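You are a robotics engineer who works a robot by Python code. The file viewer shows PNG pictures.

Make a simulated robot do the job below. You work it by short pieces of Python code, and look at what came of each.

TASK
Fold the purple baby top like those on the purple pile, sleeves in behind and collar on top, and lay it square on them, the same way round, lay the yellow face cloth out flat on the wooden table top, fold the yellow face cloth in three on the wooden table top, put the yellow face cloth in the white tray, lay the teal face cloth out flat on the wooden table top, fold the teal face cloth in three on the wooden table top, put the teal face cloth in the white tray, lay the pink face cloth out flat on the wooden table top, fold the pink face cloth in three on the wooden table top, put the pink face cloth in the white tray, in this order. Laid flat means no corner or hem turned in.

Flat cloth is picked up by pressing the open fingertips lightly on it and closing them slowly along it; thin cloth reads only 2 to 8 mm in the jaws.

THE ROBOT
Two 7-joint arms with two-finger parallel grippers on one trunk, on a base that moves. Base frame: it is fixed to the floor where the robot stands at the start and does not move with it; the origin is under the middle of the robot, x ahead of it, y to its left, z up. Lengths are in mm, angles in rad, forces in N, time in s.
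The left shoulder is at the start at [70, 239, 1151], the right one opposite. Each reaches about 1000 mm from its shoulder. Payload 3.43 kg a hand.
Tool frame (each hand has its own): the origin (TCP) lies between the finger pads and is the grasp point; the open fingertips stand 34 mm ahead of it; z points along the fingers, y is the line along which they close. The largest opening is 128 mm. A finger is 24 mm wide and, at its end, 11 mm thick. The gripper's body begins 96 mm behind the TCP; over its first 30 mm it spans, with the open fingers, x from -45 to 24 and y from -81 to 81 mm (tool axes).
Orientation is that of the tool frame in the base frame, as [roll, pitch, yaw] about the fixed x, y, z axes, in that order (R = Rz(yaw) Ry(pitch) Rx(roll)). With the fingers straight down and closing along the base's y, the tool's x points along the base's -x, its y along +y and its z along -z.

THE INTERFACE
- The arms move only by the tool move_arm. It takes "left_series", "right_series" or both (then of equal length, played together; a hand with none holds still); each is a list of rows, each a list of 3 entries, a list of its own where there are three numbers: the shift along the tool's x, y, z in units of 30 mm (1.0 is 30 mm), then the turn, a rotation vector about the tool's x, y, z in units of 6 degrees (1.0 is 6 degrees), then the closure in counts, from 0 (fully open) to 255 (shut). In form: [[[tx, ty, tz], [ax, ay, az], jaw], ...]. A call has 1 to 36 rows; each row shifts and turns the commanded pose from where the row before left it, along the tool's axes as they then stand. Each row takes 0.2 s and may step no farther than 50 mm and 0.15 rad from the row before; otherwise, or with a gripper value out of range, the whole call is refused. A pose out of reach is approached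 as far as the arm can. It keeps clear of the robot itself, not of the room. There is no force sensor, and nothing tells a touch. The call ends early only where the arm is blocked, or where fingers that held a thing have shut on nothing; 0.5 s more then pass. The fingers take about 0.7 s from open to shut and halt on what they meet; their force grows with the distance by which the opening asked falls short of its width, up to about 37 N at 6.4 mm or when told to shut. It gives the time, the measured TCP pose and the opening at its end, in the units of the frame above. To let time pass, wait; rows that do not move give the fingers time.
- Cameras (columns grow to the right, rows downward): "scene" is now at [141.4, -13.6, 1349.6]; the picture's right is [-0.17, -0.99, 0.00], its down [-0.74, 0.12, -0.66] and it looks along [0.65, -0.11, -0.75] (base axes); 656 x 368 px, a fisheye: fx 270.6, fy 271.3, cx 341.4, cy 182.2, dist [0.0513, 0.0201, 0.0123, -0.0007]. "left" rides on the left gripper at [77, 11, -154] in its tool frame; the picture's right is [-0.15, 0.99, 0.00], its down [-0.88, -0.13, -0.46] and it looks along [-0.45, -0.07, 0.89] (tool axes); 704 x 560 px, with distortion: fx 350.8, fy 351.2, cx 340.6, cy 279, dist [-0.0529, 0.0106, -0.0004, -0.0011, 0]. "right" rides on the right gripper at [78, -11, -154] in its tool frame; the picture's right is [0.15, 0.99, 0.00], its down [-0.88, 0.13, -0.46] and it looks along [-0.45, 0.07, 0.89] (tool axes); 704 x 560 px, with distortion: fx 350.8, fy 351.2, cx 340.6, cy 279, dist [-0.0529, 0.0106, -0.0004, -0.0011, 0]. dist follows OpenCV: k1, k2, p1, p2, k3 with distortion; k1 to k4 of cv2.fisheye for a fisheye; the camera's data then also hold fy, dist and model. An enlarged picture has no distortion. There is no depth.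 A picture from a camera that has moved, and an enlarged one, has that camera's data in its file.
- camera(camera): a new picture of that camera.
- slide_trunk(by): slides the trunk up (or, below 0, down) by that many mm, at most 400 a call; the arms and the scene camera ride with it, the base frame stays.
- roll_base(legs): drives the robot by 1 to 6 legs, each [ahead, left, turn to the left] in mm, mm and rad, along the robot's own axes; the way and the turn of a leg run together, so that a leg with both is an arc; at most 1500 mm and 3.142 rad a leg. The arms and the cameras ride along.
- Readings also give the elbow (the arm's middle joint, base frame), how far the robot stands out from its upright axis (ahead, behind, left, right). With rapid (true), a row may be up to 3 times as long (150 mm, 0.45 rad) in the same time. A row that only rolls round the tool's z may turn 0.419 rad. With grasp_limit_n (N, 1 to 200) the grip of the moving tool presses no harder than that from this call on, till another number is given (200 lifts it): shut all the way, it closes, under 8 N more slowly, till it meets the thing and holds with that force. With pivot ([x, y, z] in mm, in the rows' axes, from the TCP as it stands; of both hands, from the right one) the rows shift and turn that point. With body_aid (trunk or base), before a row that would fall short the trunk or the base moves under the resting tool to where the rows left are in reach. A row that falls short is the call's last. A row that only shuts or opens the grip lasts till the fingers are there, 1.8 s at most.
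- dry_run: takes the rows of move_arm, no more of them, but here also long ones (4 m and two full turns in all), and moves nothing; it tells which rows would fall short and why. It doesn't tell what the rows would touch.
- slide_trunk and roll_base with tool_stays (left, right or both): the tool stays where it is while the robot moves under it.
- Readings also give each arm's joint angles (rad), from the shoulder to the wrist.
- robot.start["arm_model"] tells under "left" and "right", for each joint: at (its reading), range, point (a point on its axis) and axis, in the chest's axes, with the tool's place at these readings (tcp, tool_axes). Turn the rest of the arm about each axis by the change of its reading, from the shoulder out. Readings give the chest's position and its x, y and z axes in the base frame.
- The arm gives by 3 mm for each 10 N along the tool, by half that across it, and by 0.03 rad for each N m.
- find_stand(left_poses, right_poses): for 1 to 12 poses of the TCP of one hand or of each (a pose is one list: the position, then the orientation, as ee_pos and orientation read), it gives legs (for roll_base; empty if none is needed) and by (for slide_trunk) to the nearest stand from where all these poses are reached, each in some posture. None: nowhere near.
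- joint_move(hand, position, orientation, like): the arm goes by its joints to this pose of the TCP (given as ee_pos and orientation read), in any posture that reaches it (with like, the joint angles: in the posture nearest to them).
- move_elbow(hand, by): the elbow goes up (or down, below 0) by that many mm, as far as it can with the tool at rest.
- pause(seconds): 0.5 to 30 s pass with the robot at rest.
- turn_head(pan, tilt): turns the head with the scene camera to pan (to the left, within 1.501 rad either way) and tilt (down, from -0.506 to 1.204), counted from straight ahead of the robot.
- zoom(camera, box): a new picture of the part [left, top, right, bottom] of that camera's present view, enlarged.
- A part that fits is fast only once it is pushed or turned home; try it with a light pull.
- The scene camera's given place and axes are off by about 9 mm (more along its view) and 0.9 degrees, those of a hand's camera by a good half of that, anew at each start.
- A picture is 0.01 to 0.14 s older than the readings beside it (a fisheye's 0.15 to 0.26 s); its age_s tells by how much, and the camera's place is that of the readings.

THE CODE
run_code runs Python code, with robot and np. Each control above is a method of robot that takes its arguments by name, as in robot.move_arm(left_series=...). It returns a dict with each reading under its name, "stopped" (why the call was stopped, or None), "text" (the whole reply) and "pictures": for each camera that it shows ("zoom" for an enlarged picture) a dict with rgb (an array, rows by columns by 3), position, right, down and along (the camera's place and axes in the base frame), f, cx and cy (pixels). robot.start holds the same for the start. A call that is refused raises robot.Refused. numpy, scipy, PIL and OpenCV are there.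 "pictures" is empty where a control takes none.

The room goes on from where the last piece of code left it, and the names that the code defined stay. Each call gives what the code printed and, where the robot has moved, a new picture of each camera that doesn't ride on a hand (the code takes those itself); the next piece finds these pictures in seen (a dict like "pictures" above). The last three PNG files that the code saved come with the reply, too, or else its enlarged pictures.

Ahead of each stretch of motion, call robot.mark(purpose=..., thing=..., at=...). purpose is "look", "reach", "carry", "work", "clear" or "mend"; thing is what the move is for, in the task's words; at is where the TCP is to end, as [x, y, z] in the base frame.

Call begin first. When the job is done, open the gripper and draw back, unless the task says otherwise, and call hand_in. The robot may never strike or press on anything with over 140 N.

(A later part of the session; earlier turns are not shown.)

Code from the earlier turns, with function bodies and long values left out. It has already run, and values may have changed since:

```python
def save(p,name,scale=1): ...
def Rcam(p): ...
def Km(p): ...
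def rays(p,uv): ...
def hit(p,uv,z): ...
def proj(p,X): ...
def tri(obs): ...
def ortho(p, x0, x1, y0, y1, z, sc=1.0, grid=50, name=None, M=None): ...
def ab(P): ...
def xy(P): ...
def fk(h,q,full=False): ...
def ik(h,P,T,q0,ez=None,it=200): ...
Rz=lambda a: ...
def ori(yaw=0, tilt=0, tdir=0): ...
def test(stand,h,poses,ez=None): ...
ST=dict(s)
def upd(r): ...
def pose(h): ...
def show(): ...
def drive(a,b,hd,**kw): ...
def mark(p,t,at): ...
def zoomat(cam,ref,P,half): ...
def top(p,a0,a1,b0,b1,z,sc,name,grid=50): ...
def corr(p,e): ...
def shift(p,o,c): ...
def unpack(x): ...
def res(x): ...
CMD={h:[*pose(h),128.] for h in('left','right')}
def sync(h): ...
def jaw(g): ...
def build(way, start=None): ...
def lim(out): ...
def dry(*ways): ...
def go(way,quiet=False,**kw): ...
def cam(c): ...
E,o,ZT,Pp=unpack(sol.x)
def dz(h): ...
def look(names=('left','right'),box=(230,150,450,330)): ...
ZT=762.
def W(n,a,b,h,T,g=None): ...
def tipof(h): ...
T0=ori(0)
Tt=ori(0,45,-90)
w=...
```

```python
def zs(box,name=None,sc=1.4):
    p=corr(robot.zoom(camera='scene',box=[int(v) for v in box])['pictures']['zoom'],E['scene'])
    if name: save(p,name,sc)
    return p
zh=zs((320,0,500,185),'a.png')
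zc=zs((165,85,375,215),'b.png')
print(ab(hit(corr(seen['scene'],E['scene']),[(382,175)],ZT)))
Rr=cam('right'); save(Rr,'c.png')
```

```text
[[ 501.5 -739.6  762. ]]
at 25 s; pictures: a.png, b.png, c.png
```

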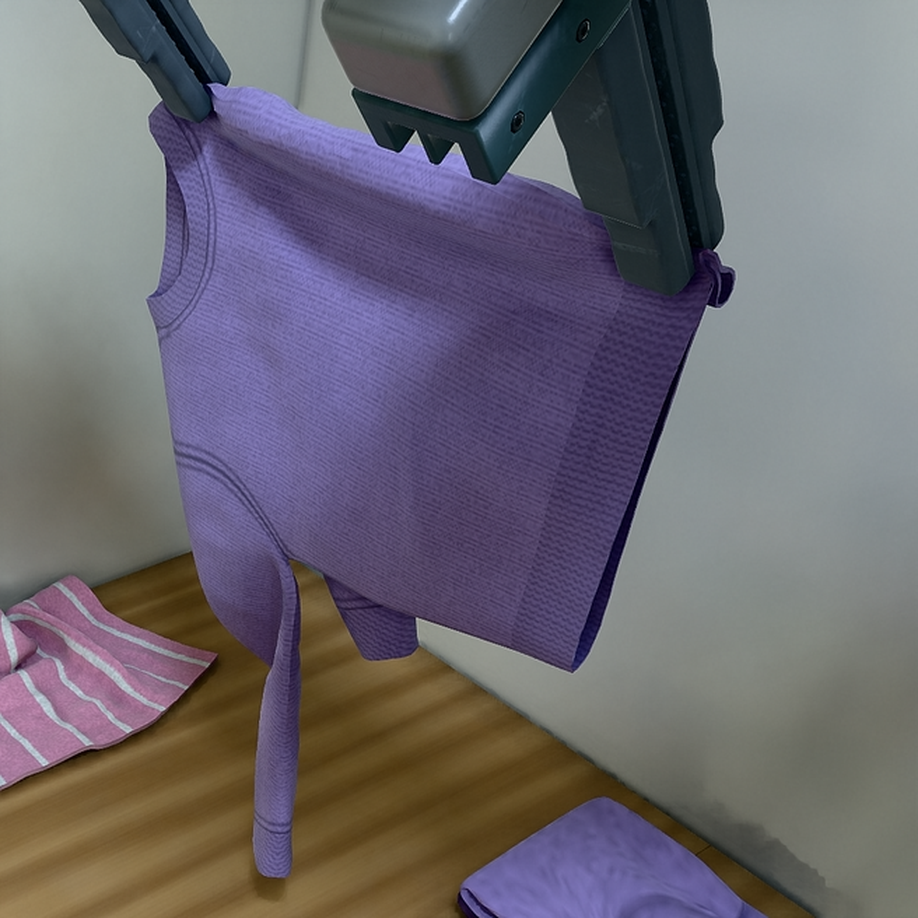

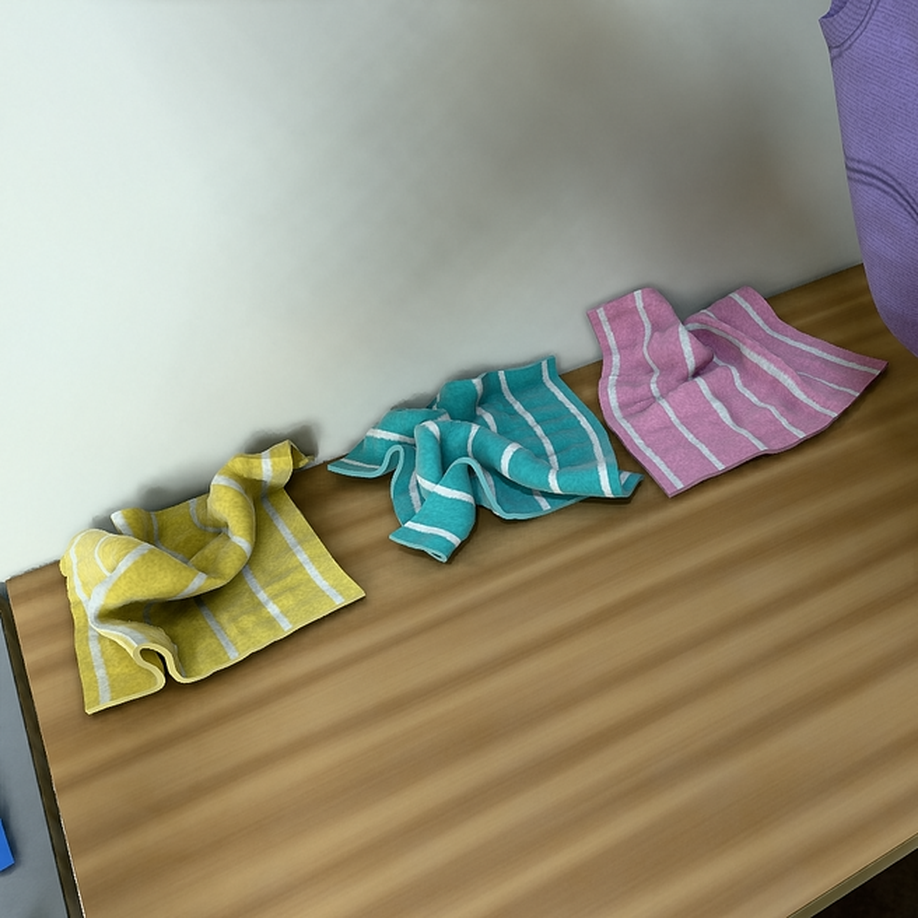

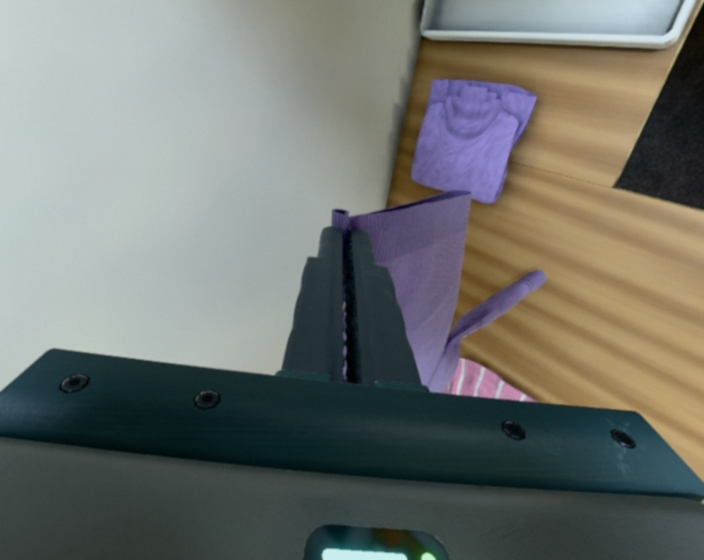

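```python
def lay(bend,tilt,aL=644,aR=367):
    Te=ori(0,tilt,-90)
    f=lambda a:[W(4,a,-690,405,Tt),W(7,a,-545,255,Tt),W(7,a,bend-55,75,Te),W(5,a,bend,16,Te)]
    return {'left':f(aL),'right':f(aR)}
for be,ti in[(-320,45),(-345,45),(-320,35),(-360,45),(-340,40)]:
    print(be,ti); dry(lay(be,ti))
```

```text
-320 45
{'left_series': (23, np.float64(40.0), np.float64(0.0)), 'right_series': (23, np.float64(40.0), np.float64(0.0))}
dry (x1): right hand would fall short: row 17, 21, 22, 23 (row 17: the arm would meet the robot's body; short by 20.0 mm and 0.0 rad; no clear posture reaches the last pose from here; it does with the base 0.0 mm ahead and 100.0 to the left; it does with the tool turned by [0.035, 0.227, -0.122] rad about the base axes; with body_aid the robot looks for a place from which the rows are in reach)
-345 45
{'left_series': (23, np.float64(37.0), np.float64(0.0)), 'right_series': (23, np.float64(37.0), np.float64(0.0))}
dry (x1): right hand would fall short: row 22, 23 (row 22: joint 2, 6 at its end (1 is at the shoulder); short by 15.0 mm and 0.0 rad; the last pose is in reach with the trunk moved by -500.0 mm; with body_aid the robot looks for a place from which the rows are in reach)
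-320 35
{'left_series': (23, np.float64(38.9), np.float64(0.037)), 'right_series': (23, np.float64(38.9), np.float64(0.037))}
dry (x1): every row is in reach
-360 45
{'left_series': (23, np.float64(35.3), np.float64(0.0)), 'right_series': (23, np.float64(35.3), np.float64(0.0))}
dry (x1): every row is in reach
-340 40
{'left_series': (23, np.float64(37.0), np.float64(0.019)), 'right_series': (23, np.float64(37.0), np.float64(0.019))}
dry (x1): every row is in reach
at 25 s; pictures: scene
```

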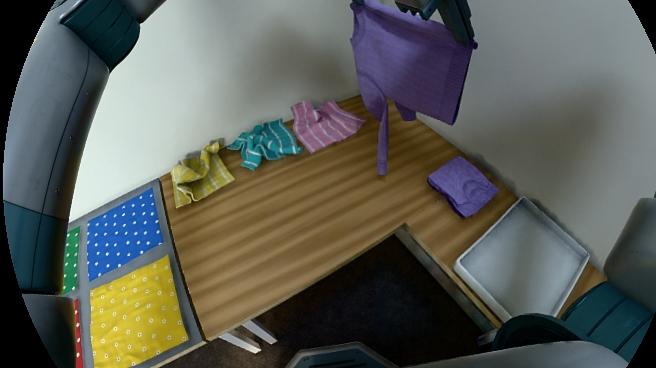

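```python
mark('work','purple baby top',(372,-310,806))
r=go(lay(-330,35,649,372))
zt=zs((200,110,460,300),'a.png')
top(zt,300,760,-900,-200,ZT+3,1.5,'b.png',50);
```

```text
t 31.1 stop None stand [  16.1 -263.8] hd 19.9 chest z 1150.6
left [ 648.3 -310.3  806.7] z-ax [0.0, -0.57, -0.82] y-ax [-0.0, 0.82, -0.57] gap 3.3 elbow [ 554.4  135.8 1102. ] q [1.4, 1.02, -1.76, 1.93, -1.62, 0.7, -1.84]
right [ 371.4 -309.6  807.1] z-ax [-0.0, -0.57, -0.82] y-ax [0.0, 0.82, -0.57] gap 3.3 elbow [ 405.9 -489.3 1119. ] q [1.52, -0.41, -1.96, 1.79, -1.57, 1.83, -1.35]
  dev left [-0.7  0.1  0.8] rot 0.000 gap 3.3
  dev right [-0.6  0.9  1.2] rot 0.005 gap 3.3
at 31 s; pictures: scene, a.png, b.png
```

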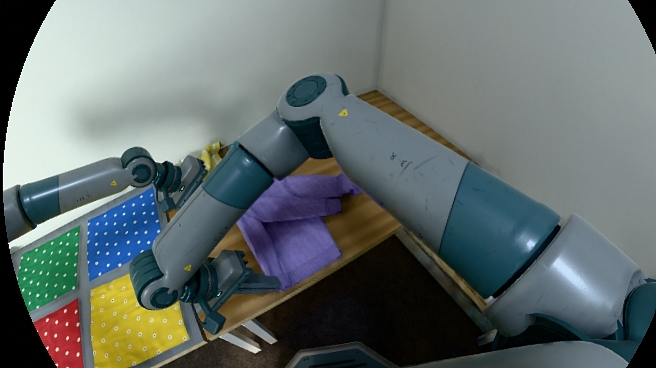

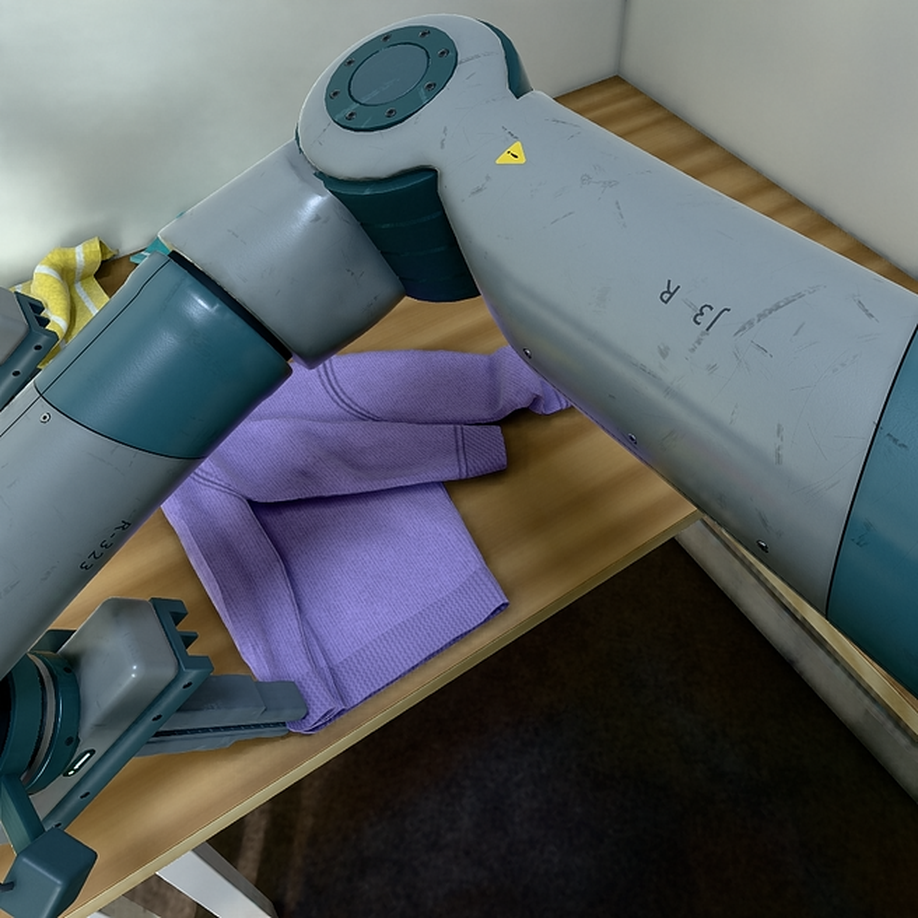

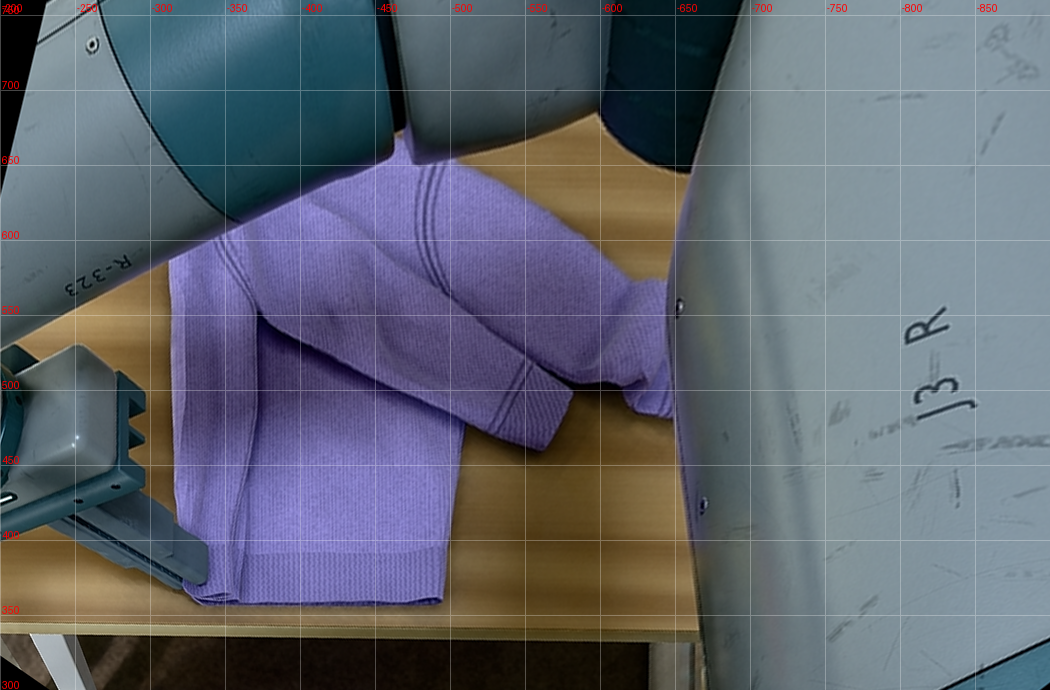

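```python
Te=ori(0,35,-90)
wr={'left':[W(2,649,-327,18,Te,20),W(3,649,-298,42,Te,24),W(4,649,-290,110,ori(0,20,-90),30),W(7,640,-300,190,ori(-10),30)],
    'right':[W(2,372,-329,19,Te,20),W(3,372,-308,42,ori(0,30,-90),24),W(4,385,-335,100,ori(0,15,-90),30),W(7,491,-551,55,ori(-28),30)]}
dry(wr)
mark('clear','purple baby top',(491,-551,850))
r=go(wr)
def view(name='b.png',box=(200,110,460,300),rng=(300,760,-900,-200),sc=1.5,z=3,raw='a.png'):
    p=zs(box,raw); top(p,*rng,ZT+z,sc,name,50 if sc<2.2 else 20); return p
zt=view()
def hview(h,name,half=110,sc=4,z=3,c=None):
    p=cam(h); t=tipof(h) if c is None else c
    top(p,t[0]-half,t[0]+half,t[1]-half,t[1]+half,ZT+z,sc,name,20); return p
hview('right','c.png',half=150,sc=3);
```

```text
{'left_series': (16, np.float64(20.5), np.float64(0.086)), 'right_series': (16, np.float64(47.7), np.float64(0.107))}
dry (x1): every row is in reach
t 35.0 stop None stand [  16.1 -263.8] hd 19.9 chest z 1151.7
left [ 638.9 -300.3  986.9] z-ax [-0.0, -0.0, -1.0] y-ax [0.17, 0.98, -0.0] gap 29.0 elbow [ 589.    36.1 1235. ] q [1.84, 0.76, -1.74, 1.88, -1.39, 1.52, -1.78]
right [ 490.7 -551.3  851.9] z-ax [-0.0, -0.0, -1.0] y-ax [0.47, 0.88, -0.0] gap 30.4 elbow [ 277.9 -813.9 1127. ] q [1.52, 0.43, -1.67, 1.86, -1.66, 1.47, -1.66]
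  dev left [-1.1 -0.3  0.9] rot 0.001 gap 29.0
  dev right [-0.3 -0.3  0.9] rot 0.005 gap 30.4
at 35 s; pictures: scene, a.png, b.png, c.png
```

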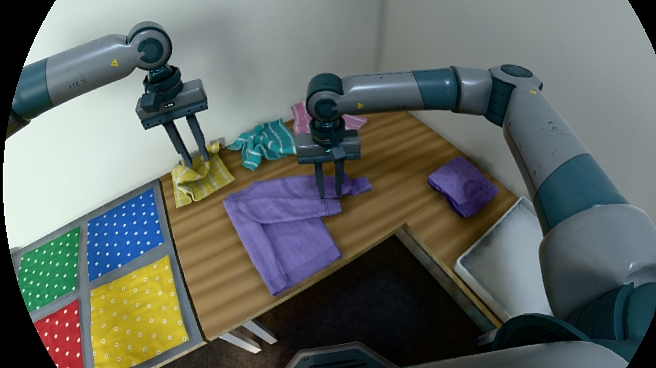

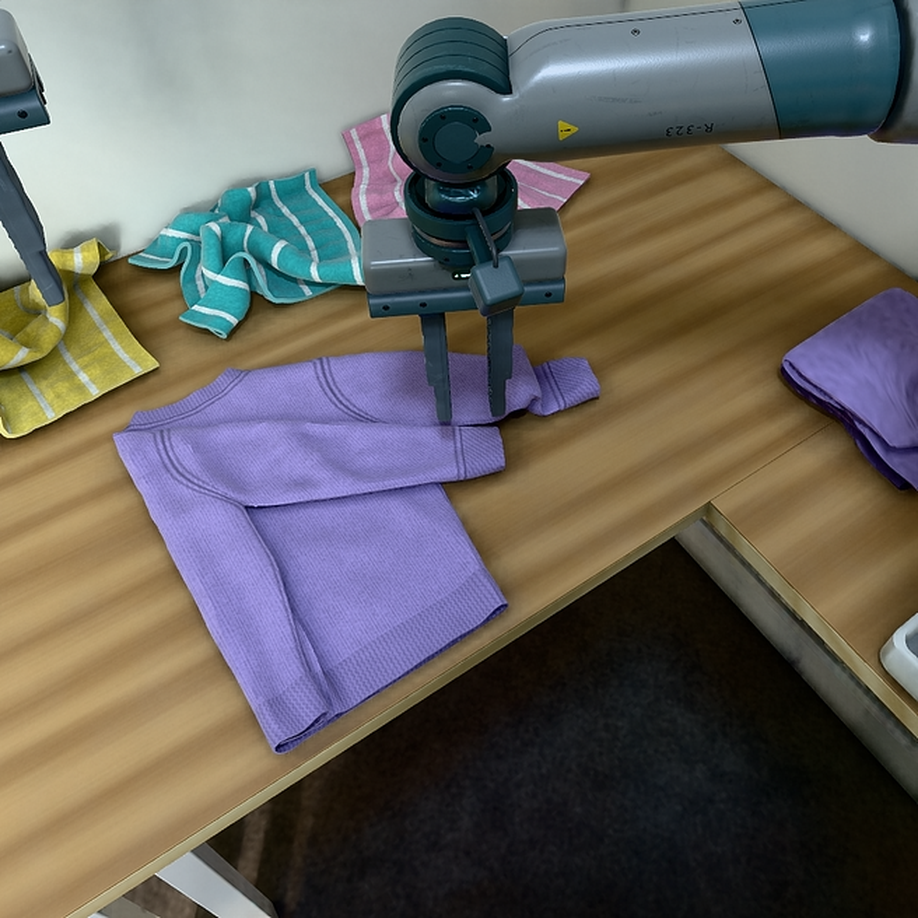

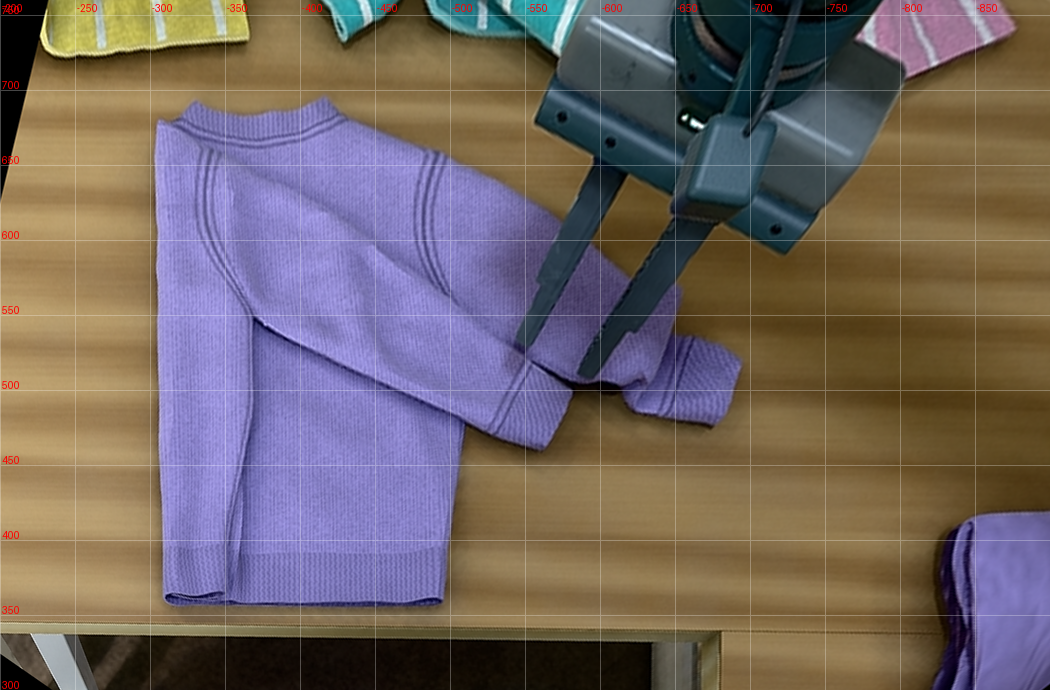

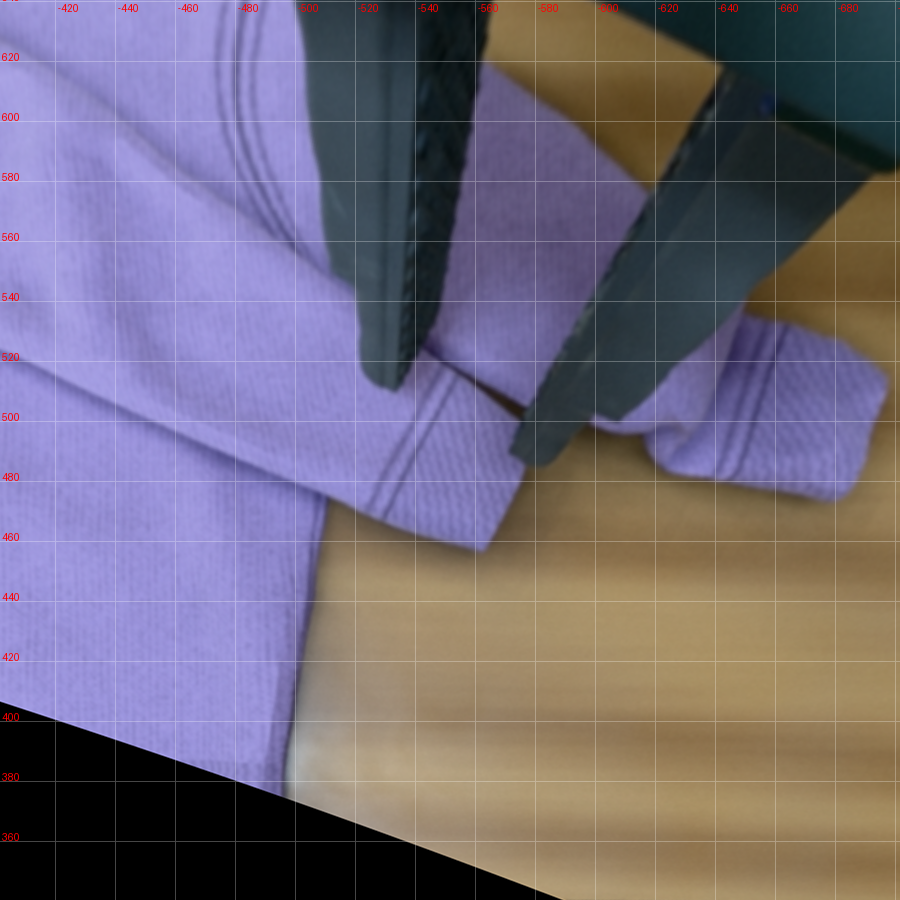

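```python
def pinch(spec,n=5,press=2.0,nd=4):
    # spec: {hand:(a,b,T)} ; go down, press lightly, close slowly
    return {h:[W(nd,a,b,-press+0.6,T),W(n,a,b,-press-0.6,T,0),W(1,a,b,-press-0.6,T,0)] for h,(a,b,T) in spec.items()}
mark('reach','purple baby top',(488,-550,794))
r=go(pinch({'right':(488,-550,ori(-28))}))
save(robot.zoom(camera='right',box=[230,150,450,330])['pictures']['zoom'],'c.png')
w={'right':[W(3,486,-546,30,ori(-30)),W(5,440,-485,48,ori(-48,10,40)),W(5,408,-420,22,ori(-66,25,22)),W(2,404,-412,12,ori(-68,25,22))]}
dry(w)
```

```text
t 42.6 stop None stand [  16.1 -263.8] hd 19.9 chest z 1151.7
left [ 638.5 -300.5  987.4] z-ax [-0.0, -0.0, -1.0] y-ax [0.17, 0.98, -0.0] gap 29.0 elbow [ 589.    36.1 1235. ] q [1.84, 0.76, -1.74, 1.88, -1.38, 1.52, -1.78]
right [ 487.6 -550.1  796.6] z-ax [0.0, -0.0, -1.0] y-ax [0.47, 0.88, 0.0] gap 5.1 elbow [ 276.5 -809.6 1092. ] q [1.43, 0.42, -1.71, 1.84, -1.75, 1.42, -1.66]
  dev right [-0.4 -0.1  3.2] rot 0.002 gap 5.1
{'right_series': (15, np.float64(19.5), np.float64(0.1))}
dry (x1): every row is in reach
at 43 s; pictures: scene, c.png
```

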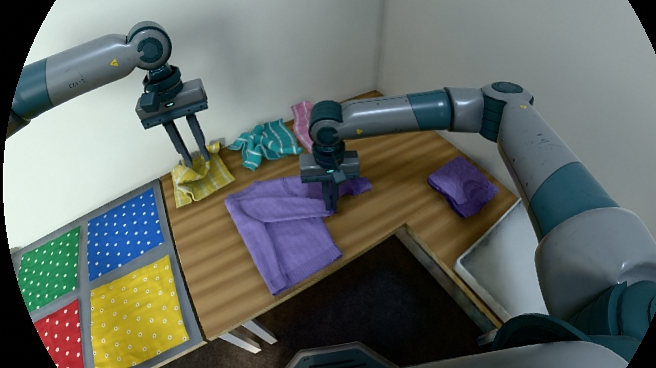

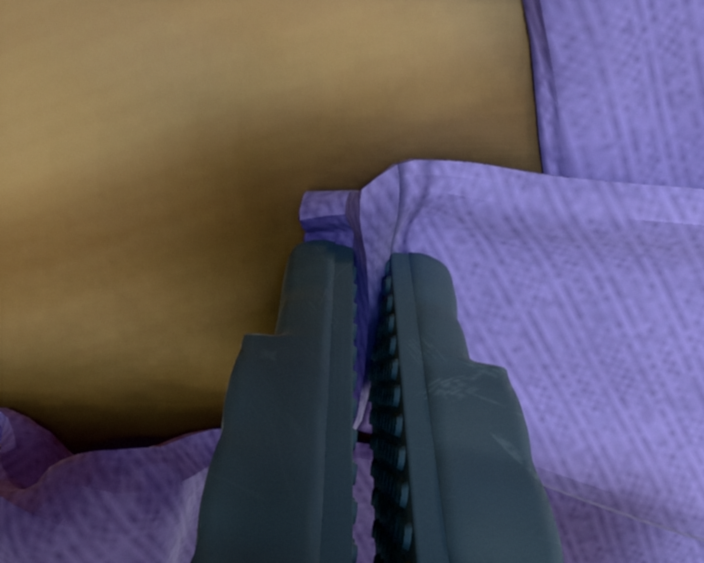

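```python
mark('work','purple baby top',(392,-417,805))
r=go(w,quiet=True)
Te=ori(-68,25,22)
w2={'right':[W(2,403,-412,14,Te,16),W(3,388,-420,40,Te,22),W(4,410,-490,85,ori(-50,10,22),30),W(6,503,-665,55,ori(-12),30)]}
mark('reach','purple baby top',(503,-665,794))
r=go(w2)
zt=view()
hview('right','c.png',half=110,sc=4);
```

```text
dev right [-1.  -0.4  1.4] rot 0.005 gap 4.8
t 49.9 stop None stand [  16.1 -263.8] hd 19.8 chest z 1151.3
left [ 638.4 -300.9  987.4] z-ax [-0.0, -0.0, -1.0] y-ax [0.17, 0.98, -0.0] gap 29.0 elbow [ 589.    36.1 1235. ] q [1.84, 0.76, -1.74, 1.88, -1.38, 1.52, -1.78]
right [ 502.3 -665.2  851.8] z-ax [0.0, 0.0, -1.0] y-ax [0.21, 0.98, 0.0] gap 30.4 elbow [ 223.4 -858.4 1129. ] q [1.52, 0.6, -1.66, 1.74, -1.64, 1.46, -2.22]
  dev right [-0.7 -0.2  0.8] rot 0.004 gap 30.4
at 50 s; pictures: scene, a.png, b.png, c.png
```

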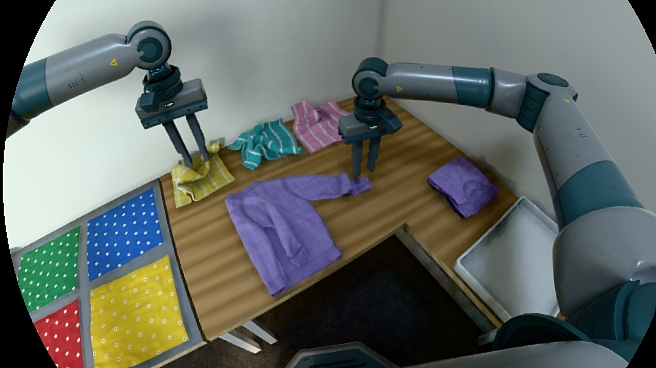

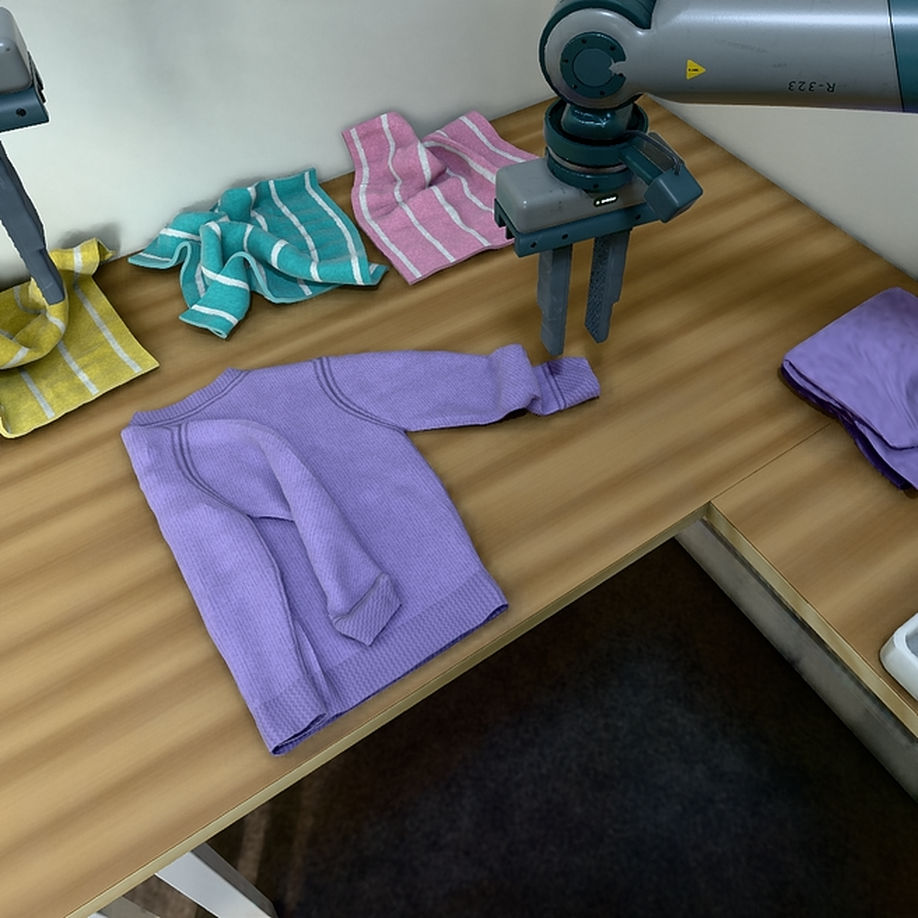

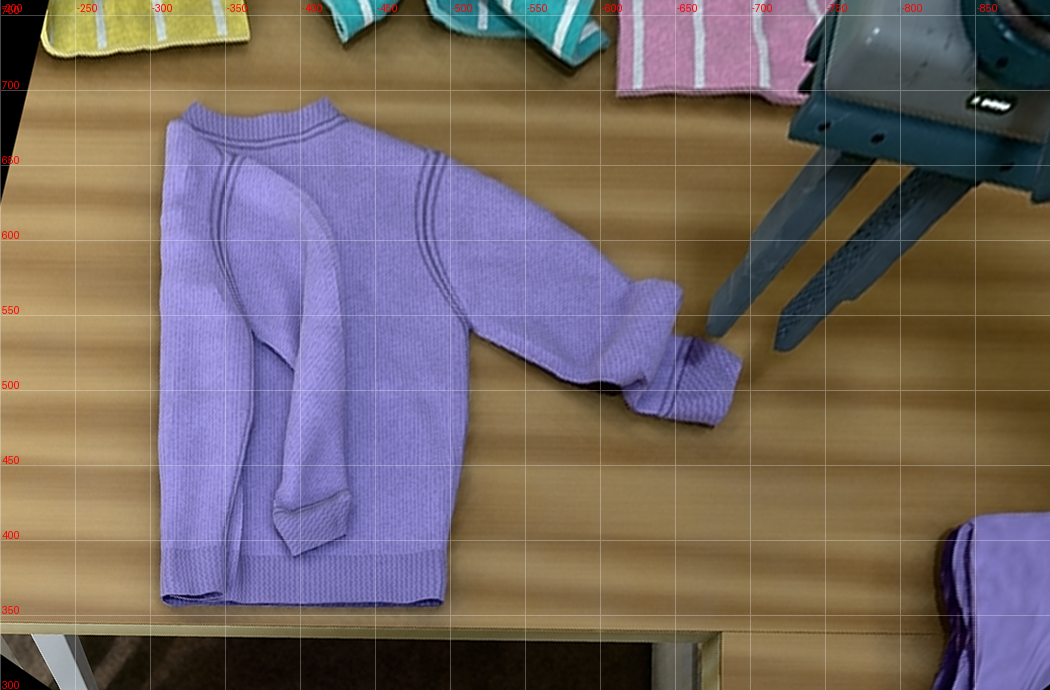

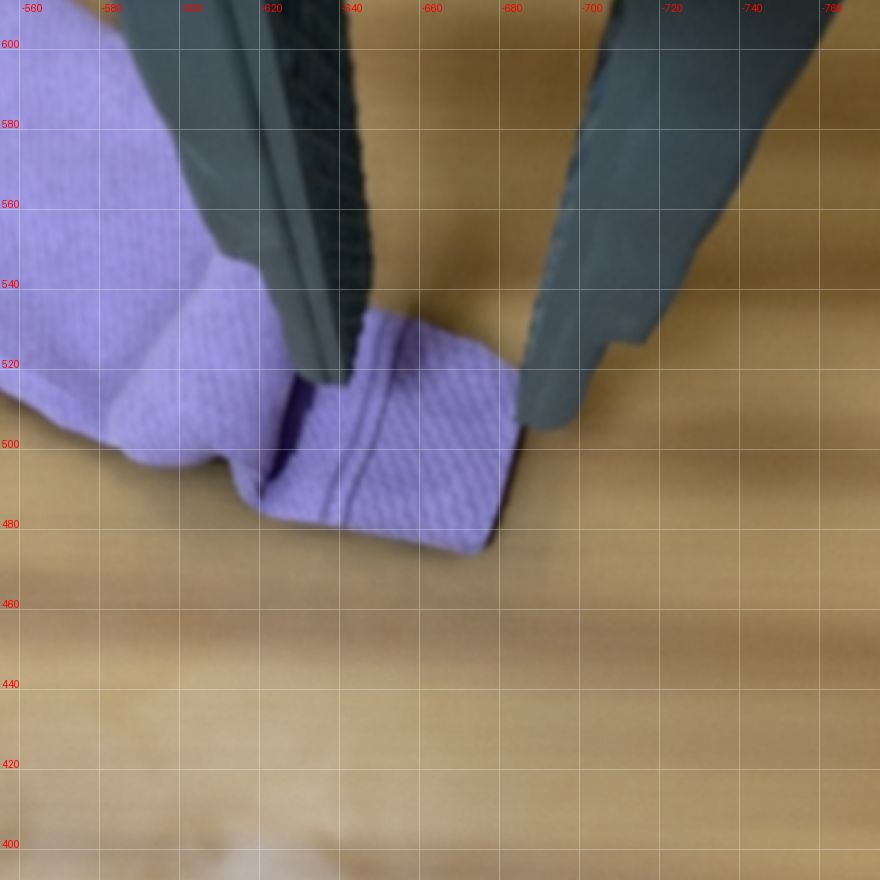

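```python
r=go(pinch({'right':(503,-663,ori(-15))},n=4),quiet=True)
w={'right':[W(4,482,-655,50,ori(-22)),W(4,470,-575,125,ori(-15)),W(4,470,-462,150,ori(0)),W(4,470,-350,105,ori(18,8,90)),W(5,470,-278,45,ori(32,15,110))]}
dry(w)
if ST['right_finger_gap']>1.5:
    mark('work','purple baby top',(470,-286,840))
    r=go(w)
    zt=view()
    hview('left','c.png',half=200,sc=2.3,c=(520,-400));
```

```text
dev right [-0.2  0.2  3.3] rot 0.006 gap 2.0
{'right_series': (21, np.float64(32.3), np.float64(0.094))}
dry (x1): every row is in reach
t 57.5 stop None stand [  16.1 -263.8] hd 19.9 chest z 1147.8
left [ 638.8 -300.4  987.2] z-ax [-0.0, -0.0, -1.0] y-ax [0.17, 0.98, -0.0] gap 29.0 elbow [ 589.    36.1 1233. ] q [1.85, 0.76, -1.74, 1.88, -1.38, 1.53, -1.78]
right [ 472.8 -286.4  840.9] z-ax [-0.09, 0.25, -0.97] y-ax [-0.52, 0.82, 0.26] gap 2.0 elbow [ 372.6 -661.1 1076. ] q [1.4, 0.01, -1.6, 1.76, -1.59, 1.36, -2.4]
  dev right [-0.2 -0.2  1.1] rot 0.002 gap 2.0
at 58 s; pictures: scene, a.png, b.png, c.png
```

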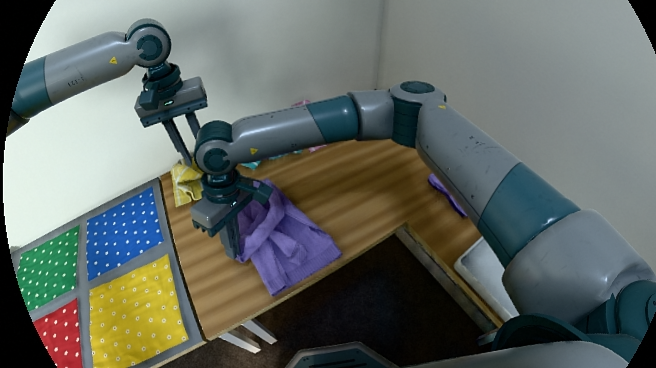

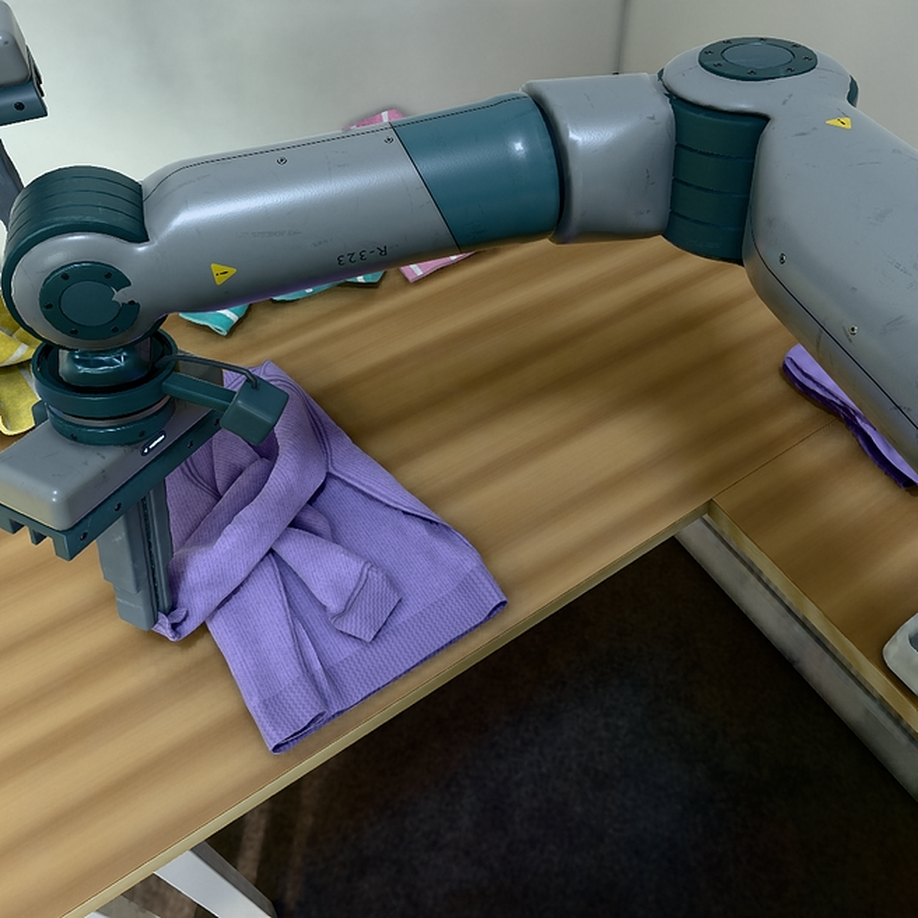

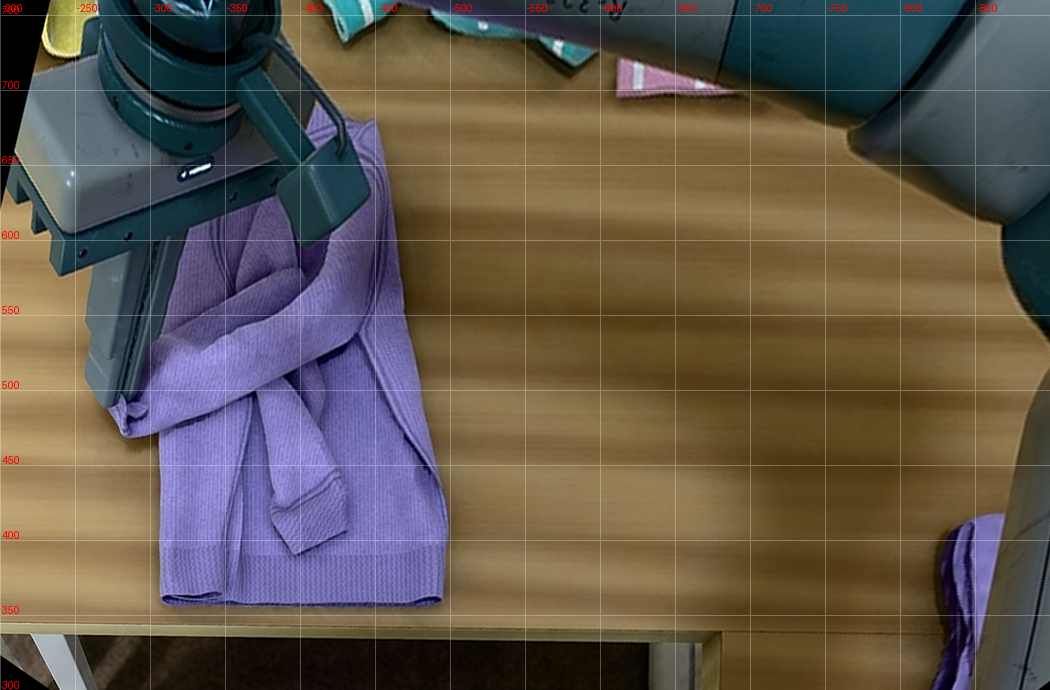

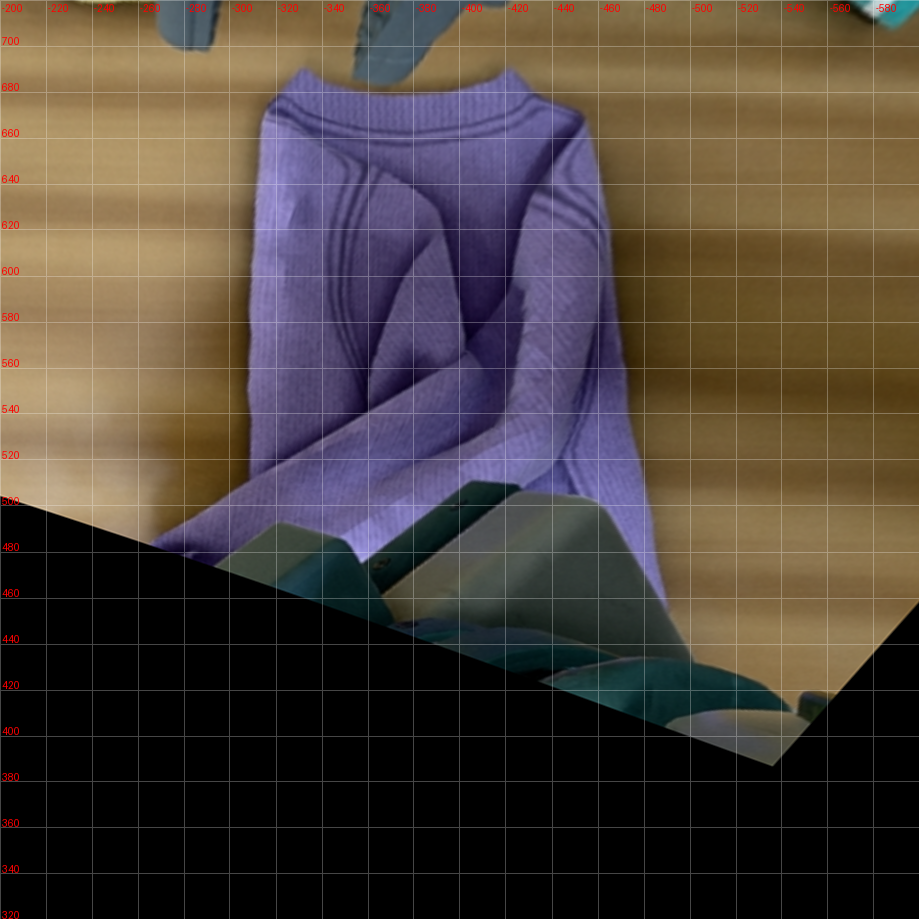

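```python
zs((215,165,345,295),'a.png')
save(robot.zoom(camera='right',box=[60,60,460,400])['pictures']['zoom'],'b.png',1.4)
save(robot.zoom(camera='left',box=[150,0,400,260])['pictures']['zoom'],'c.png',1.4)
```

```text
at 62 s; pictures: a.png, b.png, c.png
```

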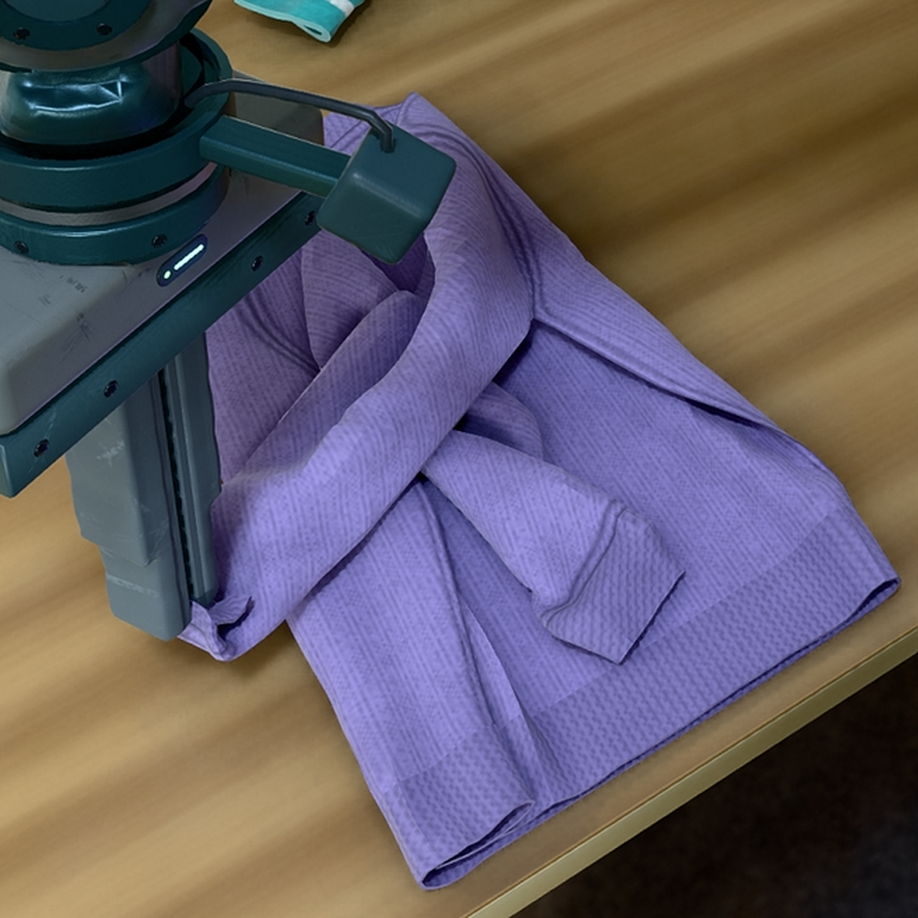

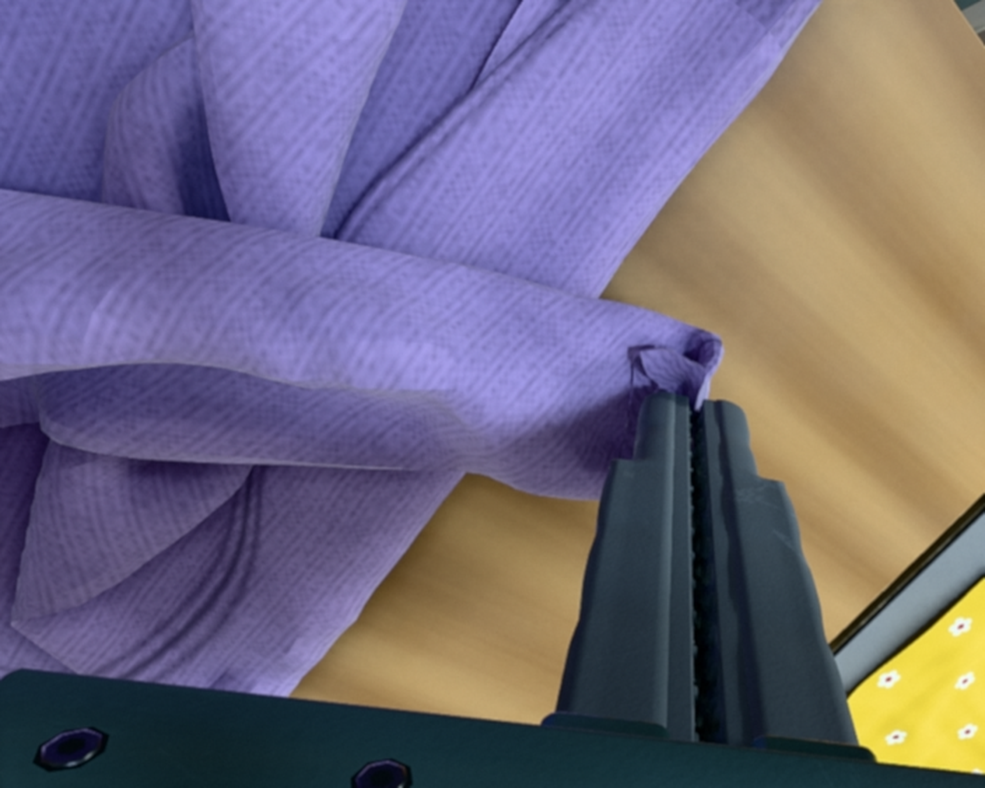

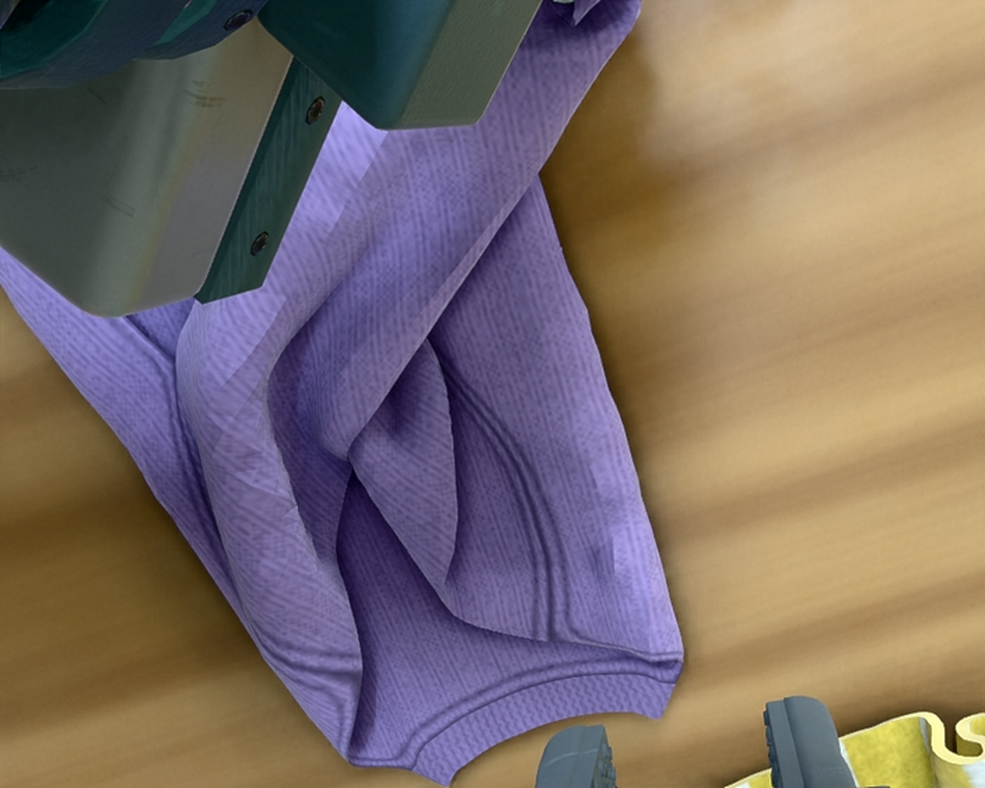

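```python
Te=ori(62,18,-20)
w={'right':[W(4,452,-285,75,ori(40,10,110)),W(5,408,-318,58,ori(56,5,0)),W(4,392,-342,18,Te)]}
dry(w)
mark('work','purple baby top',(382,-338,812))
r=go(w)
zs((215,165,345,295),'a.png')
save(robot.zoom(camera='right',box=[60,60,460,400])['pictures']['zoom'],'b.png',1.4)
hview('left','c.png',half=200,sc=2.3,c=(520,-400));
```

```text
{'right_series': (13, np.float64(16.0), np.float64(0.08))}
dry (x1): every row is in reach
t 67.6 stop None stand [  16.1 -263.8] hd 19.9 chest z 1151.0
left [ 638.9 -300.3  987.1] z-ax [-0.0, -0.0, -1.0] y-ax [0.17, 0.98, -0.0] gap 29.0 elbow [ 589.    36.1 1235. ] q [1.84, 0.76, -1.74, 1.88, -1.38, 1.52, -1.78]
right [ 381.1 -338.4  814.3] z-ax [0.29, -0.1, -0.95] y-ax [-0.84, 0.46, -0.3] gap 2.2 elbow [ 387.5 -633.6 1122. ] q [1.52, -0.07, -1.9, 2.25, -2.06, 1.55, -2.28]
  dev right [-1. -0.  2.] rot 0.007 gap 2.2
at 68 s; pictures: scene, a.png, b.png, c.png
```

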